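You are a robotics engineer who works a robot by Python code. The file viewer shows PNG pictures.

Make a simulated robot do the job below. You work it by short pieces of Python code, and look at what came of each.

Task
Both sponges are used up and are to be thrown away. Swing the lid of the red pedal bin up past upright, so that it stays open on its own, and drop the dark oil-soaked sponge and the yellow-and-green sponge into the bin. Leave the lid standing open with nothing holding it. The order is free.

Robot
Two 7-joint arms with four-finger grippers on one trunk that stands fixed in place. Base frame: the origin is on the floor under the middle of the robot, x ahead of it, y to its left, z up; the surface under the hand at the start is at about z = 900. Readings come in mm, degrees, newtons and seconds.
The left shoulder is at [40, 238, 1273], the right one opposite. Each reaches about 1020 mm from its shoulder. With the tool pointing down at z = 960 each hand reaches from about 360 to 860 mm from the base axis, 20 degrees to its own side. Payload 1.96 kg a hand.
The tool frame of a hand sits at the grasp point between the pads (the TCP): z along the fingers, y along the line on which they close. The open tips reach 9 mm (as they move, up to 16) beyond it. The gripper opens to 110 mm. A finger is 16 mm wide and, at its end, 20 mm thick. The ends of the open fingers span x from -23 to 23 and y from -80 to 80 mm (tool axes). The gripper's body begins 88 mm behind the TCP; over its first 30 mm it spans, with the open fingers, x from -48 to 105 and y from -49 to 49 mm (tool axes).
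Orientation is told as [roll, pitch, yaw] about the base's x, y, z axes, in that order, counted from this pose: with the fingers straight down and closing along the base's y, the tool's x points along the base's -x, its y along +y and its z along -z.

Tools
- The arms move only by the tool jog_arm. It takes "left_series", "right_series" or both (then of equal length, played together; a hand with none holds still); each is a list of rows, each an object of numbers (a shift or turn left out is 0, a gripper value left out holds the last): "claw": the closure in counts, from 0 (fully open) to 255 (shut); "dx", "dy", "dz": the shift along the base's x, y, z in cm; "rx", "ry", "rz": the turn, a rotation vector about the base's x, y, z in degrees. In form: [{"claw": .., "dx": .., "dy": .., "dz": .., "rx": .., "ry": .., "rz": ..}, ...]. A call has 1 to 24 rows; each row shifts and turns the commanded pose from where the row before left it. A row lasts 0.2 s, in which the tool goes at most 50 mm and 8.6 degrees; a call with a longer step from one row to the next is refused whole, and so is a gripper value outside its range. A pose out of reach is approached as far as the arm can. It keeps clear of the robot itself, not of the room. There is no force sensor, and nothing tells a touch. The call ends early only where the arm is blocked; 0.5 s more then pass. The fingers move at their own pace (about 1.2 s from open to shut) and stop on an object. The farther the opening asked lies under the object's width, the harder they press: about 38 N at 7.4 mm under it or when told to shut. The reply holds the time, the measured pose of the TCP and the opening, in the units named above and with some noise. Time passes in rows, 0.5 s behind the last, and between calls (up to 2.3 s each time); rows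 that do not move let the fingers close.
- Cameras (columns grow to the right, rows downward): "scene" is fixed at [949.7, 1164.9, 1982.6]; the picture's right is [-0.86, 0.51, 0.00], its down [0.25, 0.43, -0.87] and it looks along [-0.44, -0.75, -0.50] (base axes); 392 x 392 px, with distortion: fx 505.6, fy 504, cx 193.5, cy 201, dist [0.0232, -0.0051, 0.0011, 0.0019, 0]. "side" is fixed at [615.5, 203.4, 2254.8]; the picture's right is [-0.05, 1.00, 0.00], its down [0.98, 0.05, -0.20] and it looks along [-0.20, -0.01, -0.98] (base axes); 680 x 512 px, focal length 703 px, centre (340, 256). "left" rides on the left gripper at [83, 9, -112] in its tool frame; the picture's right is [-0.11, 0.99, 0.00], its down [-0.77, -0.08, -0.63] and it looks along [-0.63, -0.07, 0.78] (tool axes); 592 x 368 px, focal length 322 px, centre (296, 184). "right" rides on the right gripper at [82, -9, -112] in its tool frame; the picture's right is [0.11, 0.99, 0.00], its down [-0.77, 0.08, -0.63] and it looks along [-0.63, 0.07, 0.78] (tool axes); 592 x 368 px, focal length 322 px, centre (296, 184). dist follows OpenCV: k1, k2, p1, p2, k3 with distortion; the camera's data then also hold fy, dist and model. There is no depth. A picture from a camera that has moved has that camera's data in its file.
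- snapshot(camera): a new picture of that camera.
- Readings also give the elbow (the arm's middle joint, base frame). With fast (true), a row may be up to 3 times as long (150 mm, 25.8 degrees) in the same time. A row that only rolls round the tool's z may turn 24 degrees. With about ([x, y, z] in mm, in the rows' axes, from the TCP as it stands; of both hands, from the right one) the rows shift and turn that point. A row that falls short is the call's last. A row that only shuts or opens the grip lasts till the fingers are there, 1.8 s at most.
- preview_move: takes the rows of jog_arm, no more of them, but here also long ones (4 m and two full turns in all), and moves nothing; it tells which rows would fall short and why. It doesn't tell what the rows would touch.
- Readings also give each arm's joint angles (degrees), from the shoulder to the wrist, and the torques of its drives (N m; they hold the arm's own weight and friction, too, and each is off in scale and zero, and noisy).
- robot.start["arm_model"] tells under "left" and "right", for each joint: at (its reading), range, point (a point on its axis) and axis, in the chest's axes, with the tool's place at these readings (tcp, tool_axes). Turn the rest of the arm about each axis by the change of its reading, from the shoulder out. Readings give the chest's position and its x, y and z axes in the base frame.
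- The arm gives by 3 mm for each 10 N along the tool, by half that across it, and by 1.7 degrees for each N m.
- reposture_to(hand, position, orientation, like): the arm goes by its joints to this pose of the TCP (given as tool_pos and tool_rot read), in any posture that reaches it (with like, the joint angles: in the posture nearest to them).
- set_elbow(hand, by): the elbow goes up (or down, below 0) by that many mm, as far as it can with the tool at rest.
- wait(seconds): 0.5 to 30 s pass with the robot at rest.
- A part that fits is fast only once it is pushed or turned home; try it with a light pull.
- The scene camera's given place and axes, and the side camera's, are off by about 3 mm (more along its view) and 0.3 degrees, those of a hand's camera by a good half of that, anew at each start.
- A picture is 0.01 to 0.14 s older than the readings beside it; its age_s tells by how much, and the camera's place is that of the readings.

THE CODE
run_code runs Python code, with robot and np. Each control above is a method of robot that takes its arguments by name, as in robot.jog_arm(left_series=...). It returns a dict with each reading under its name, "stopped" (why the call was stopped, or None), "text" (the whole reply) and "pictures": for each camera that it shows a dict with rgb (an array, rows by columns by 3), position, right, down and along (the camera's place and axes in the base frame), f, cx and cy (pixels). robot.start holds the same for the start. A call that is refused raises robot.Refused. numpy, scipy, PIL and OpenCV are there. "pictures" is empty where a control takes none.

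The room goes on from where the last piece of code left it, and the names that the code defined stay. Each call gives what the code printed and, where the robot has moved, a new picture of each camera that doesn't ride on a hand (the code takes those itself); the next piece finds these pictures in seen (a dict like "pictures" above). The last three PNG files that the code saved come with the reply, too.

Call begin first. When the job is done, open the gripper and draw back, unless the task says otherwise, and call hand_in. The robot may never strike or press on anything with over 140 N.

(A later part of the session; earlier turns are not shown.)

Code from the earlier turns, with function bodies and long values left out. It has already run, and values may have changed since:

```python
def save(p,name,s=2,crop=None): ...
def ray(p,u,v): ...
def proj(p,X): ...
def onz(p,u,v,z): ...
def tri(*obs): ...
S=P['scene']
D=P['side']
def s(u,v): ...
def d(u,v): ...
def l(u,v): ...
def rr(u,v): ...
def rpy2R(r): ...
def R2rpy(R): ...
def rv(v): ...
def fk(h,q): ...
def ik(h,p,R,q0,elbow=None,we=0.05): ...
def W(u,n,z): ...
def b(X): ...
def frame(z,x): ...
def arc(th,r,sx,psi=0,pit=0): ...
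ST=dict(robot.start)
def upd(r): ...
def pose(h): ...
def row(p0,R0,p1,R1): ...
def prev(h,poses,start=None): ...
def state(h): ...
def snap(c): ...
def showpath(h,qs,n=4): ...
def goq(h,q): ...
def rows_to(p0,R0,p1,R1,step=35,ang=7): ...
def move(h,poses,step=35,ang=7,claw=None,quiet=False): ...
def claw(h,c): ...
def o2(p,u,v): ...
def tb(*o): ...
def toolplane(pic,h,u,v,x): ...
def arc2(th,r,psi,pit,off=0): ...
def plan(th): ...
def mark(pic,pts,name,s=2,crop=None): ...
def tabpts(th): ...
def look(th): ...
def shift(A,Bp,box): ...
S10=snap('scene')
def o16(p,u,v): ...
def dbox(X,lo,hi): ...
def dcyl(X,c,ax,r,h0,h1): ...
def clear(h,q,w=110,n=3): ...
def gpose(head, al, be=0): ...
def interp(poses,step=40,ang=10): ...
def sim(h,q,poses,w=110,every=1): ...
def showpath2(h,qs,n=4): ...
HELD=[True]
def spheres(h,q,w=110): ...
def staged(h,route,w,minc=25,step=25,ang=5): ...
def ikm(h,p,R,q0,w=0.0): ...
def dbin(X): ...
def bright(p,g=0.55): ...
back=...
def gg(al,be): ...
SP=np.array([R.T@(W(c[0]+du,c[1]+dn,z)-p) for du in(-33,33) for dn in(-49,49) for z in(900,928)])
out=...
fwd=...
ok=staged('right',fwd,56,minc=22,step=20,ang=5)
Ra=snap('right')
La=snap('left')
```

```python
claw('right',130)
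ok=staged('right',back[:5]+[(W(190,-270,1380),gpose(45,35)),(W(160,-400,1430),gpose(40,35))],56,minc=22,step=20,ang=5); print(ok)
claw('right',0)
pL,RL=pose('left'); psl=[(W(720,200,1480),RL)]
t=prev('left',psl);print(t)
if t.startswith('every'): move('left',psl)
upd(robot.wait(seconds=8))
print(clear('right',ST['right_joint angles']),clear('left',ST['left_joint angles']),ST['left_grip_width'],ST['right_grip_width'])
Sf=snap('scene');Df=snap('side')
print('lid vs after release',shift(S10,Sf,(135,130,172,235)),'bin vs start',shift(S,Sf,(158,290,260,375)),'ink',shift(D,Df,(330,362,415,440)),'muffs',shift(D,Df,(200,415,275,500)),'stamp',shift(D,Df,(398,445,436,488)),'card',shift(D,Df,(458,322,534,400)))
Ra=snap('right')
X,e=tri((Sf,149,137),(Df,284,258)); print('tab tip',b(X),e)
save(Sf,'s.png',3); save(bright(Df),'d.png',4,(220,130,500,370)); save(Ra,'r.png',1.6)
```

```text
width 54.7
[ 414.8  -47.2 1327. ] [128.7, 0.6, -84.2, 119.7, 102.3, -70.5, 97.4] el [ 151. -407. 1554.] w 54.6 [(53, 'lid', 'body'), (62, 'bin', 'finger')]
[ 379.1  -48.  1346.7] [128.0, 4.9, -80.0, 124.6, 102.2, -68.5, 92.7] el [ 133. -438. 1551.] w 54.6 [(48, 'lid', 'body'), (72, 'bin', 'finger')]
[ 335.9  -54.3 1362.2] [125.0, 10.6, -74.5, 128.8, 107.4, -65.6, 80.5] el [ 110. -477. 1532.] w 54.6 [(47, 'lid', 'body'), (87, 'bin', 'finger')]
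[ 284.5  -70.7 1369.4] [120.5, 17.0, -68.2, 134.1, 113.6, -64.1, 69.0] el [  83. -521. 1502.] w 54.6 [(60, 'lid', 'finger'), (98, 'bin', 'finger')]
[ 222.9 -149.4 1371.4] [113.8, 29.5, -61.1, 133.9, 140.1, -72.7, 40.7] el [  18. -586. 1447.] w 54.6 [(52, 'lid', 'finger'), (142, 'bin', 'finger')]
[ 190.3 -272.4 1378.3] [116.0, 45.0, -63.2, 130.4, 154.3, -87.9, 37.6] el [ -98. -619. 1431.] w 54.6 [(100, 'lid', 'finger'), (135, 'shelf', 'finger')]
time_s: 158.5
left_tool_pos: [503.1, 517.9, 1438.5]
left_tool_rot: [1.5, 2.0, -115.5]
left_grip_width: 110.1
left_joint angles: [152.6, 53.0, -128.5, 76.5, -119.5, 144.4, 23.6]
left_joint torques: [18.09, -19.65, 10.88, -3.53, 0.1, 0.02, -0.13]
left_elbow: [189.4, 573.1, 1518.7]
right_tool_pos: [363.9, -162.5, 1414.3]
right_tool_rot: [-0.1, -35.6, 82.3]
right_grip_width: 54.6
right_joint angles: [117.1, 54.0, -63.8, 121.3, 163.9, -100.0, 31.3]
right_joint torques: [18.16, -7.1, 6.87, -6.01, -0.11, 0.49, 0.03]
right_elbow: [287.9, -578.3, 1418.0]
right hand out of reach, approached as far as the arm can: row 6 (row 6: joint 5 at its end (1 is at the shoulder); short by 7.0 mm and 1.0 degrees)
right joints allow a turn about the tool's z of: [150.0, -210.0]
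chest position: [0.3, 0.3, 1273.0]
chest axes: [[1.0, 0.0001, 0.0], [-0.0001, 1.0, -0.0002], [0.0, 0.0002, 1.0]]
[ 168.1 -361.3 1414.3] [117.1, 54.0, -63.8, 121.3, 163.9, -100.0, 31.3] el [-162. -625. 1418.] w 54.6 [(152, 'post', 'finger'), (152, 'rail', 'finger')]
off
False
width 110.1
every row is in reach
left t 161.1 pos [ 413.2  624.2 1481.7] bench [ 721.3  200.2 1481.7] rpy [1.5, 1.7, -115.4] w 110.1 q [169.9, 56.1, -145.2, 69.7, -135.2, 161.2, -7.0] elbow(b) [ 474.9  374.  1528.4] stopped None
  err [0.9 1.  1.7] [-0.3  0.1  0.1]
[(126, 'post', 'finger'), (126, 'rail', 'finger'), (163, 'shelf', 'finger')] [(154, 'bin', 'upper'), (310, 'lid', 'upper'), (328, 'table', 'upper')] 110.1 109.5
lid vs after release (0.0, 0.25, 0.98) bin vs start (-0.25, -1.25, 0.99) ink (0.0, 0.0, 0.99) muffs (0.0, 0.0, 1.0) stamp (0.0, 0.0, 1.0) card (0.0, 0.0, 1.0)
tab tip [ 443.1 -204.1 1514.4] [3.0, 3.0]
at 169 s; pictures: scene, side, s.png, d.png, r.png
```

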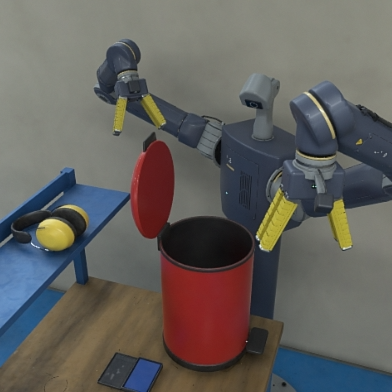

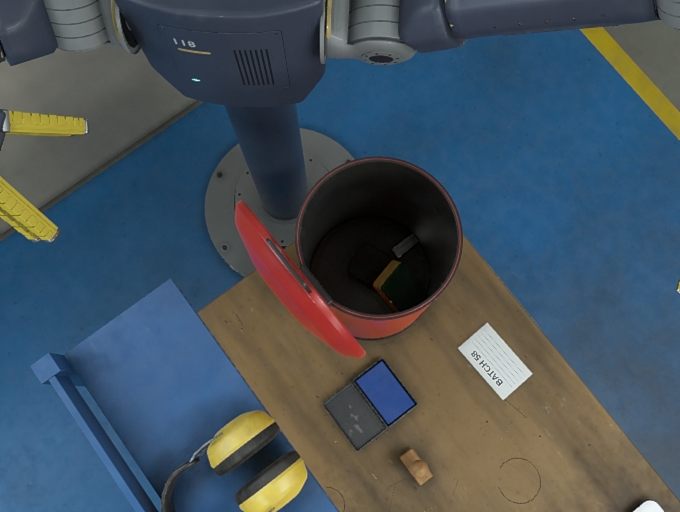

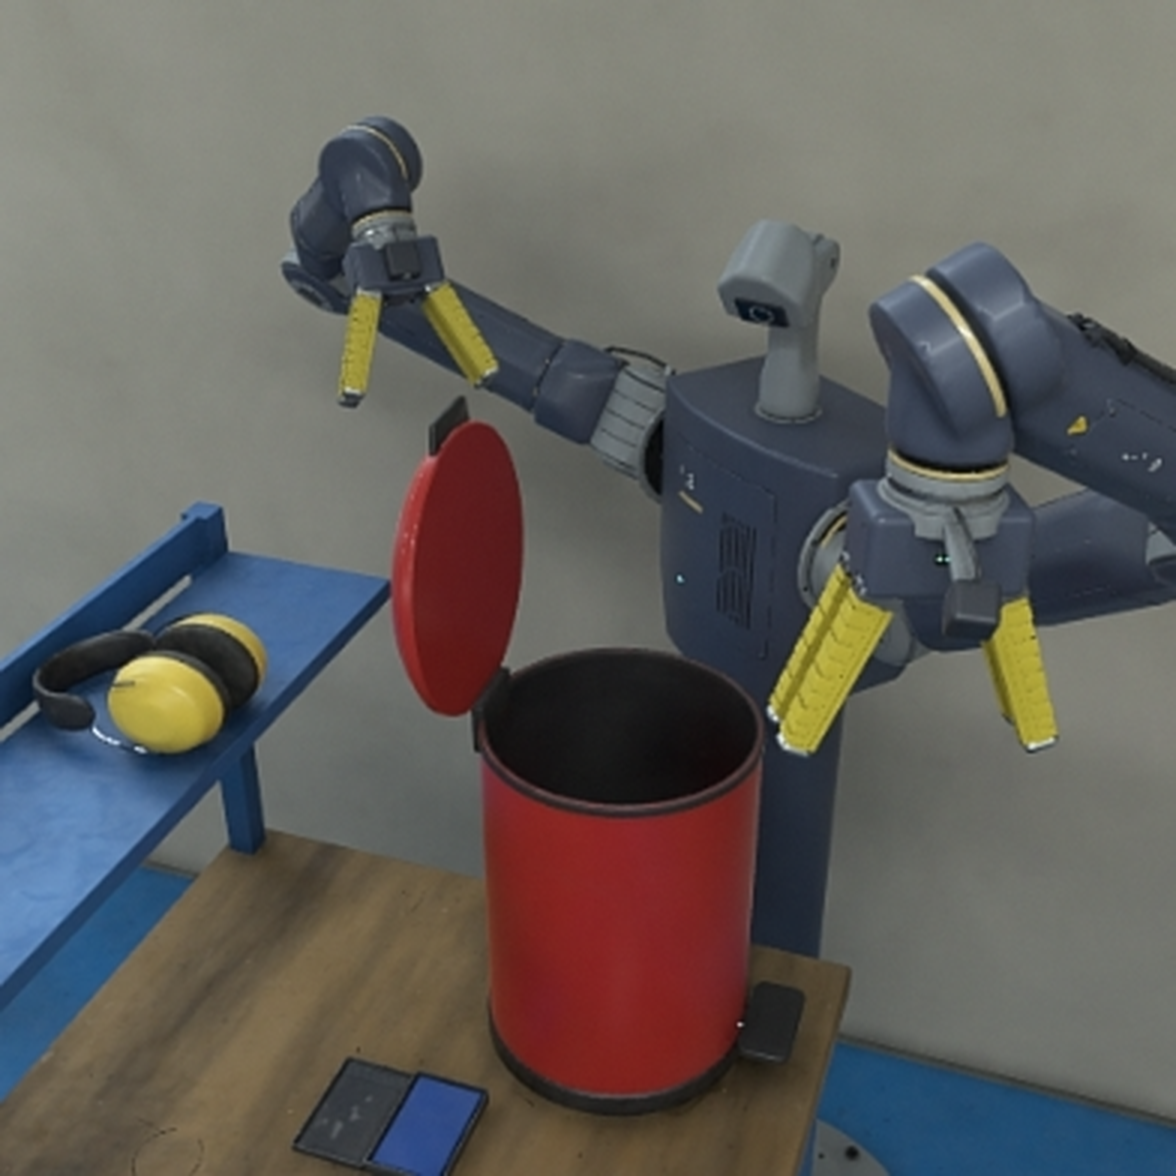

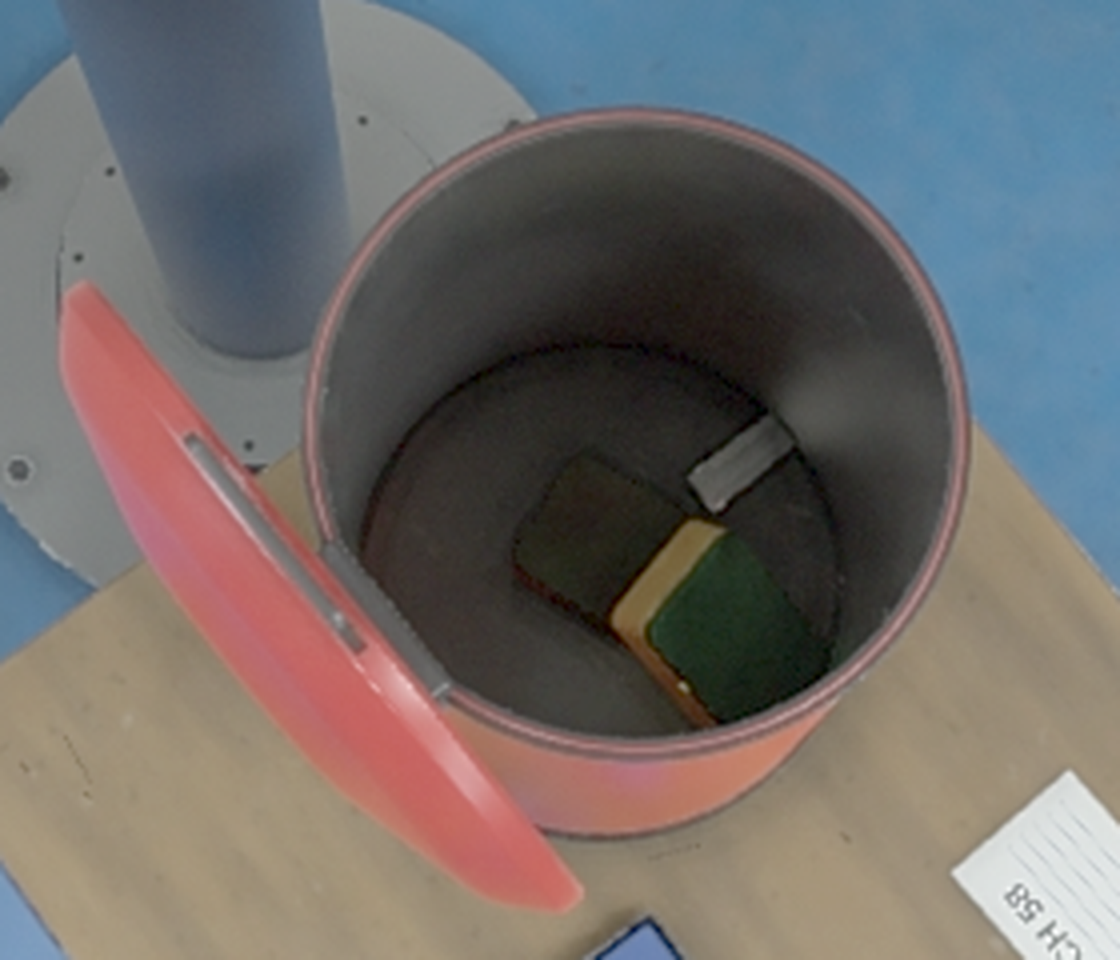

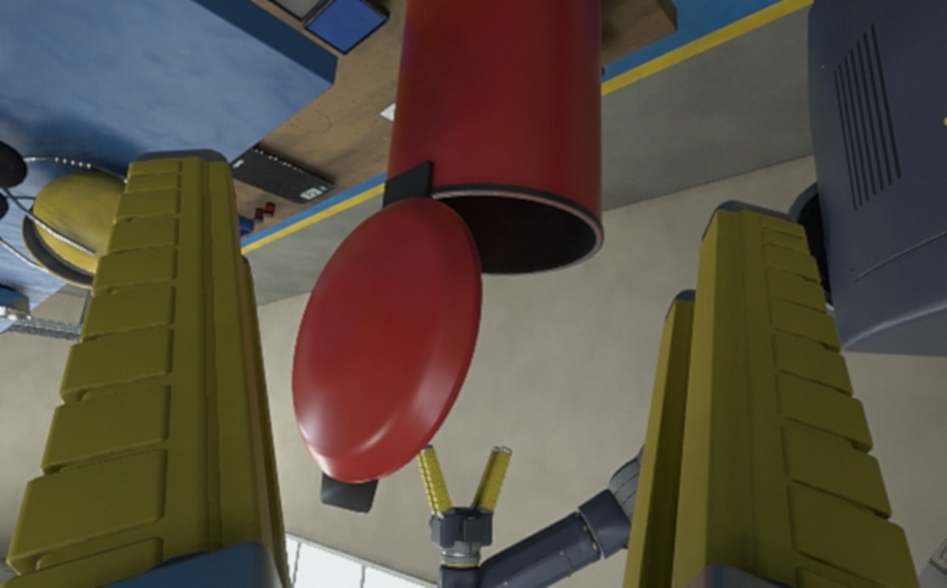

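Request:
hand_in()

```text
Handed in.
```

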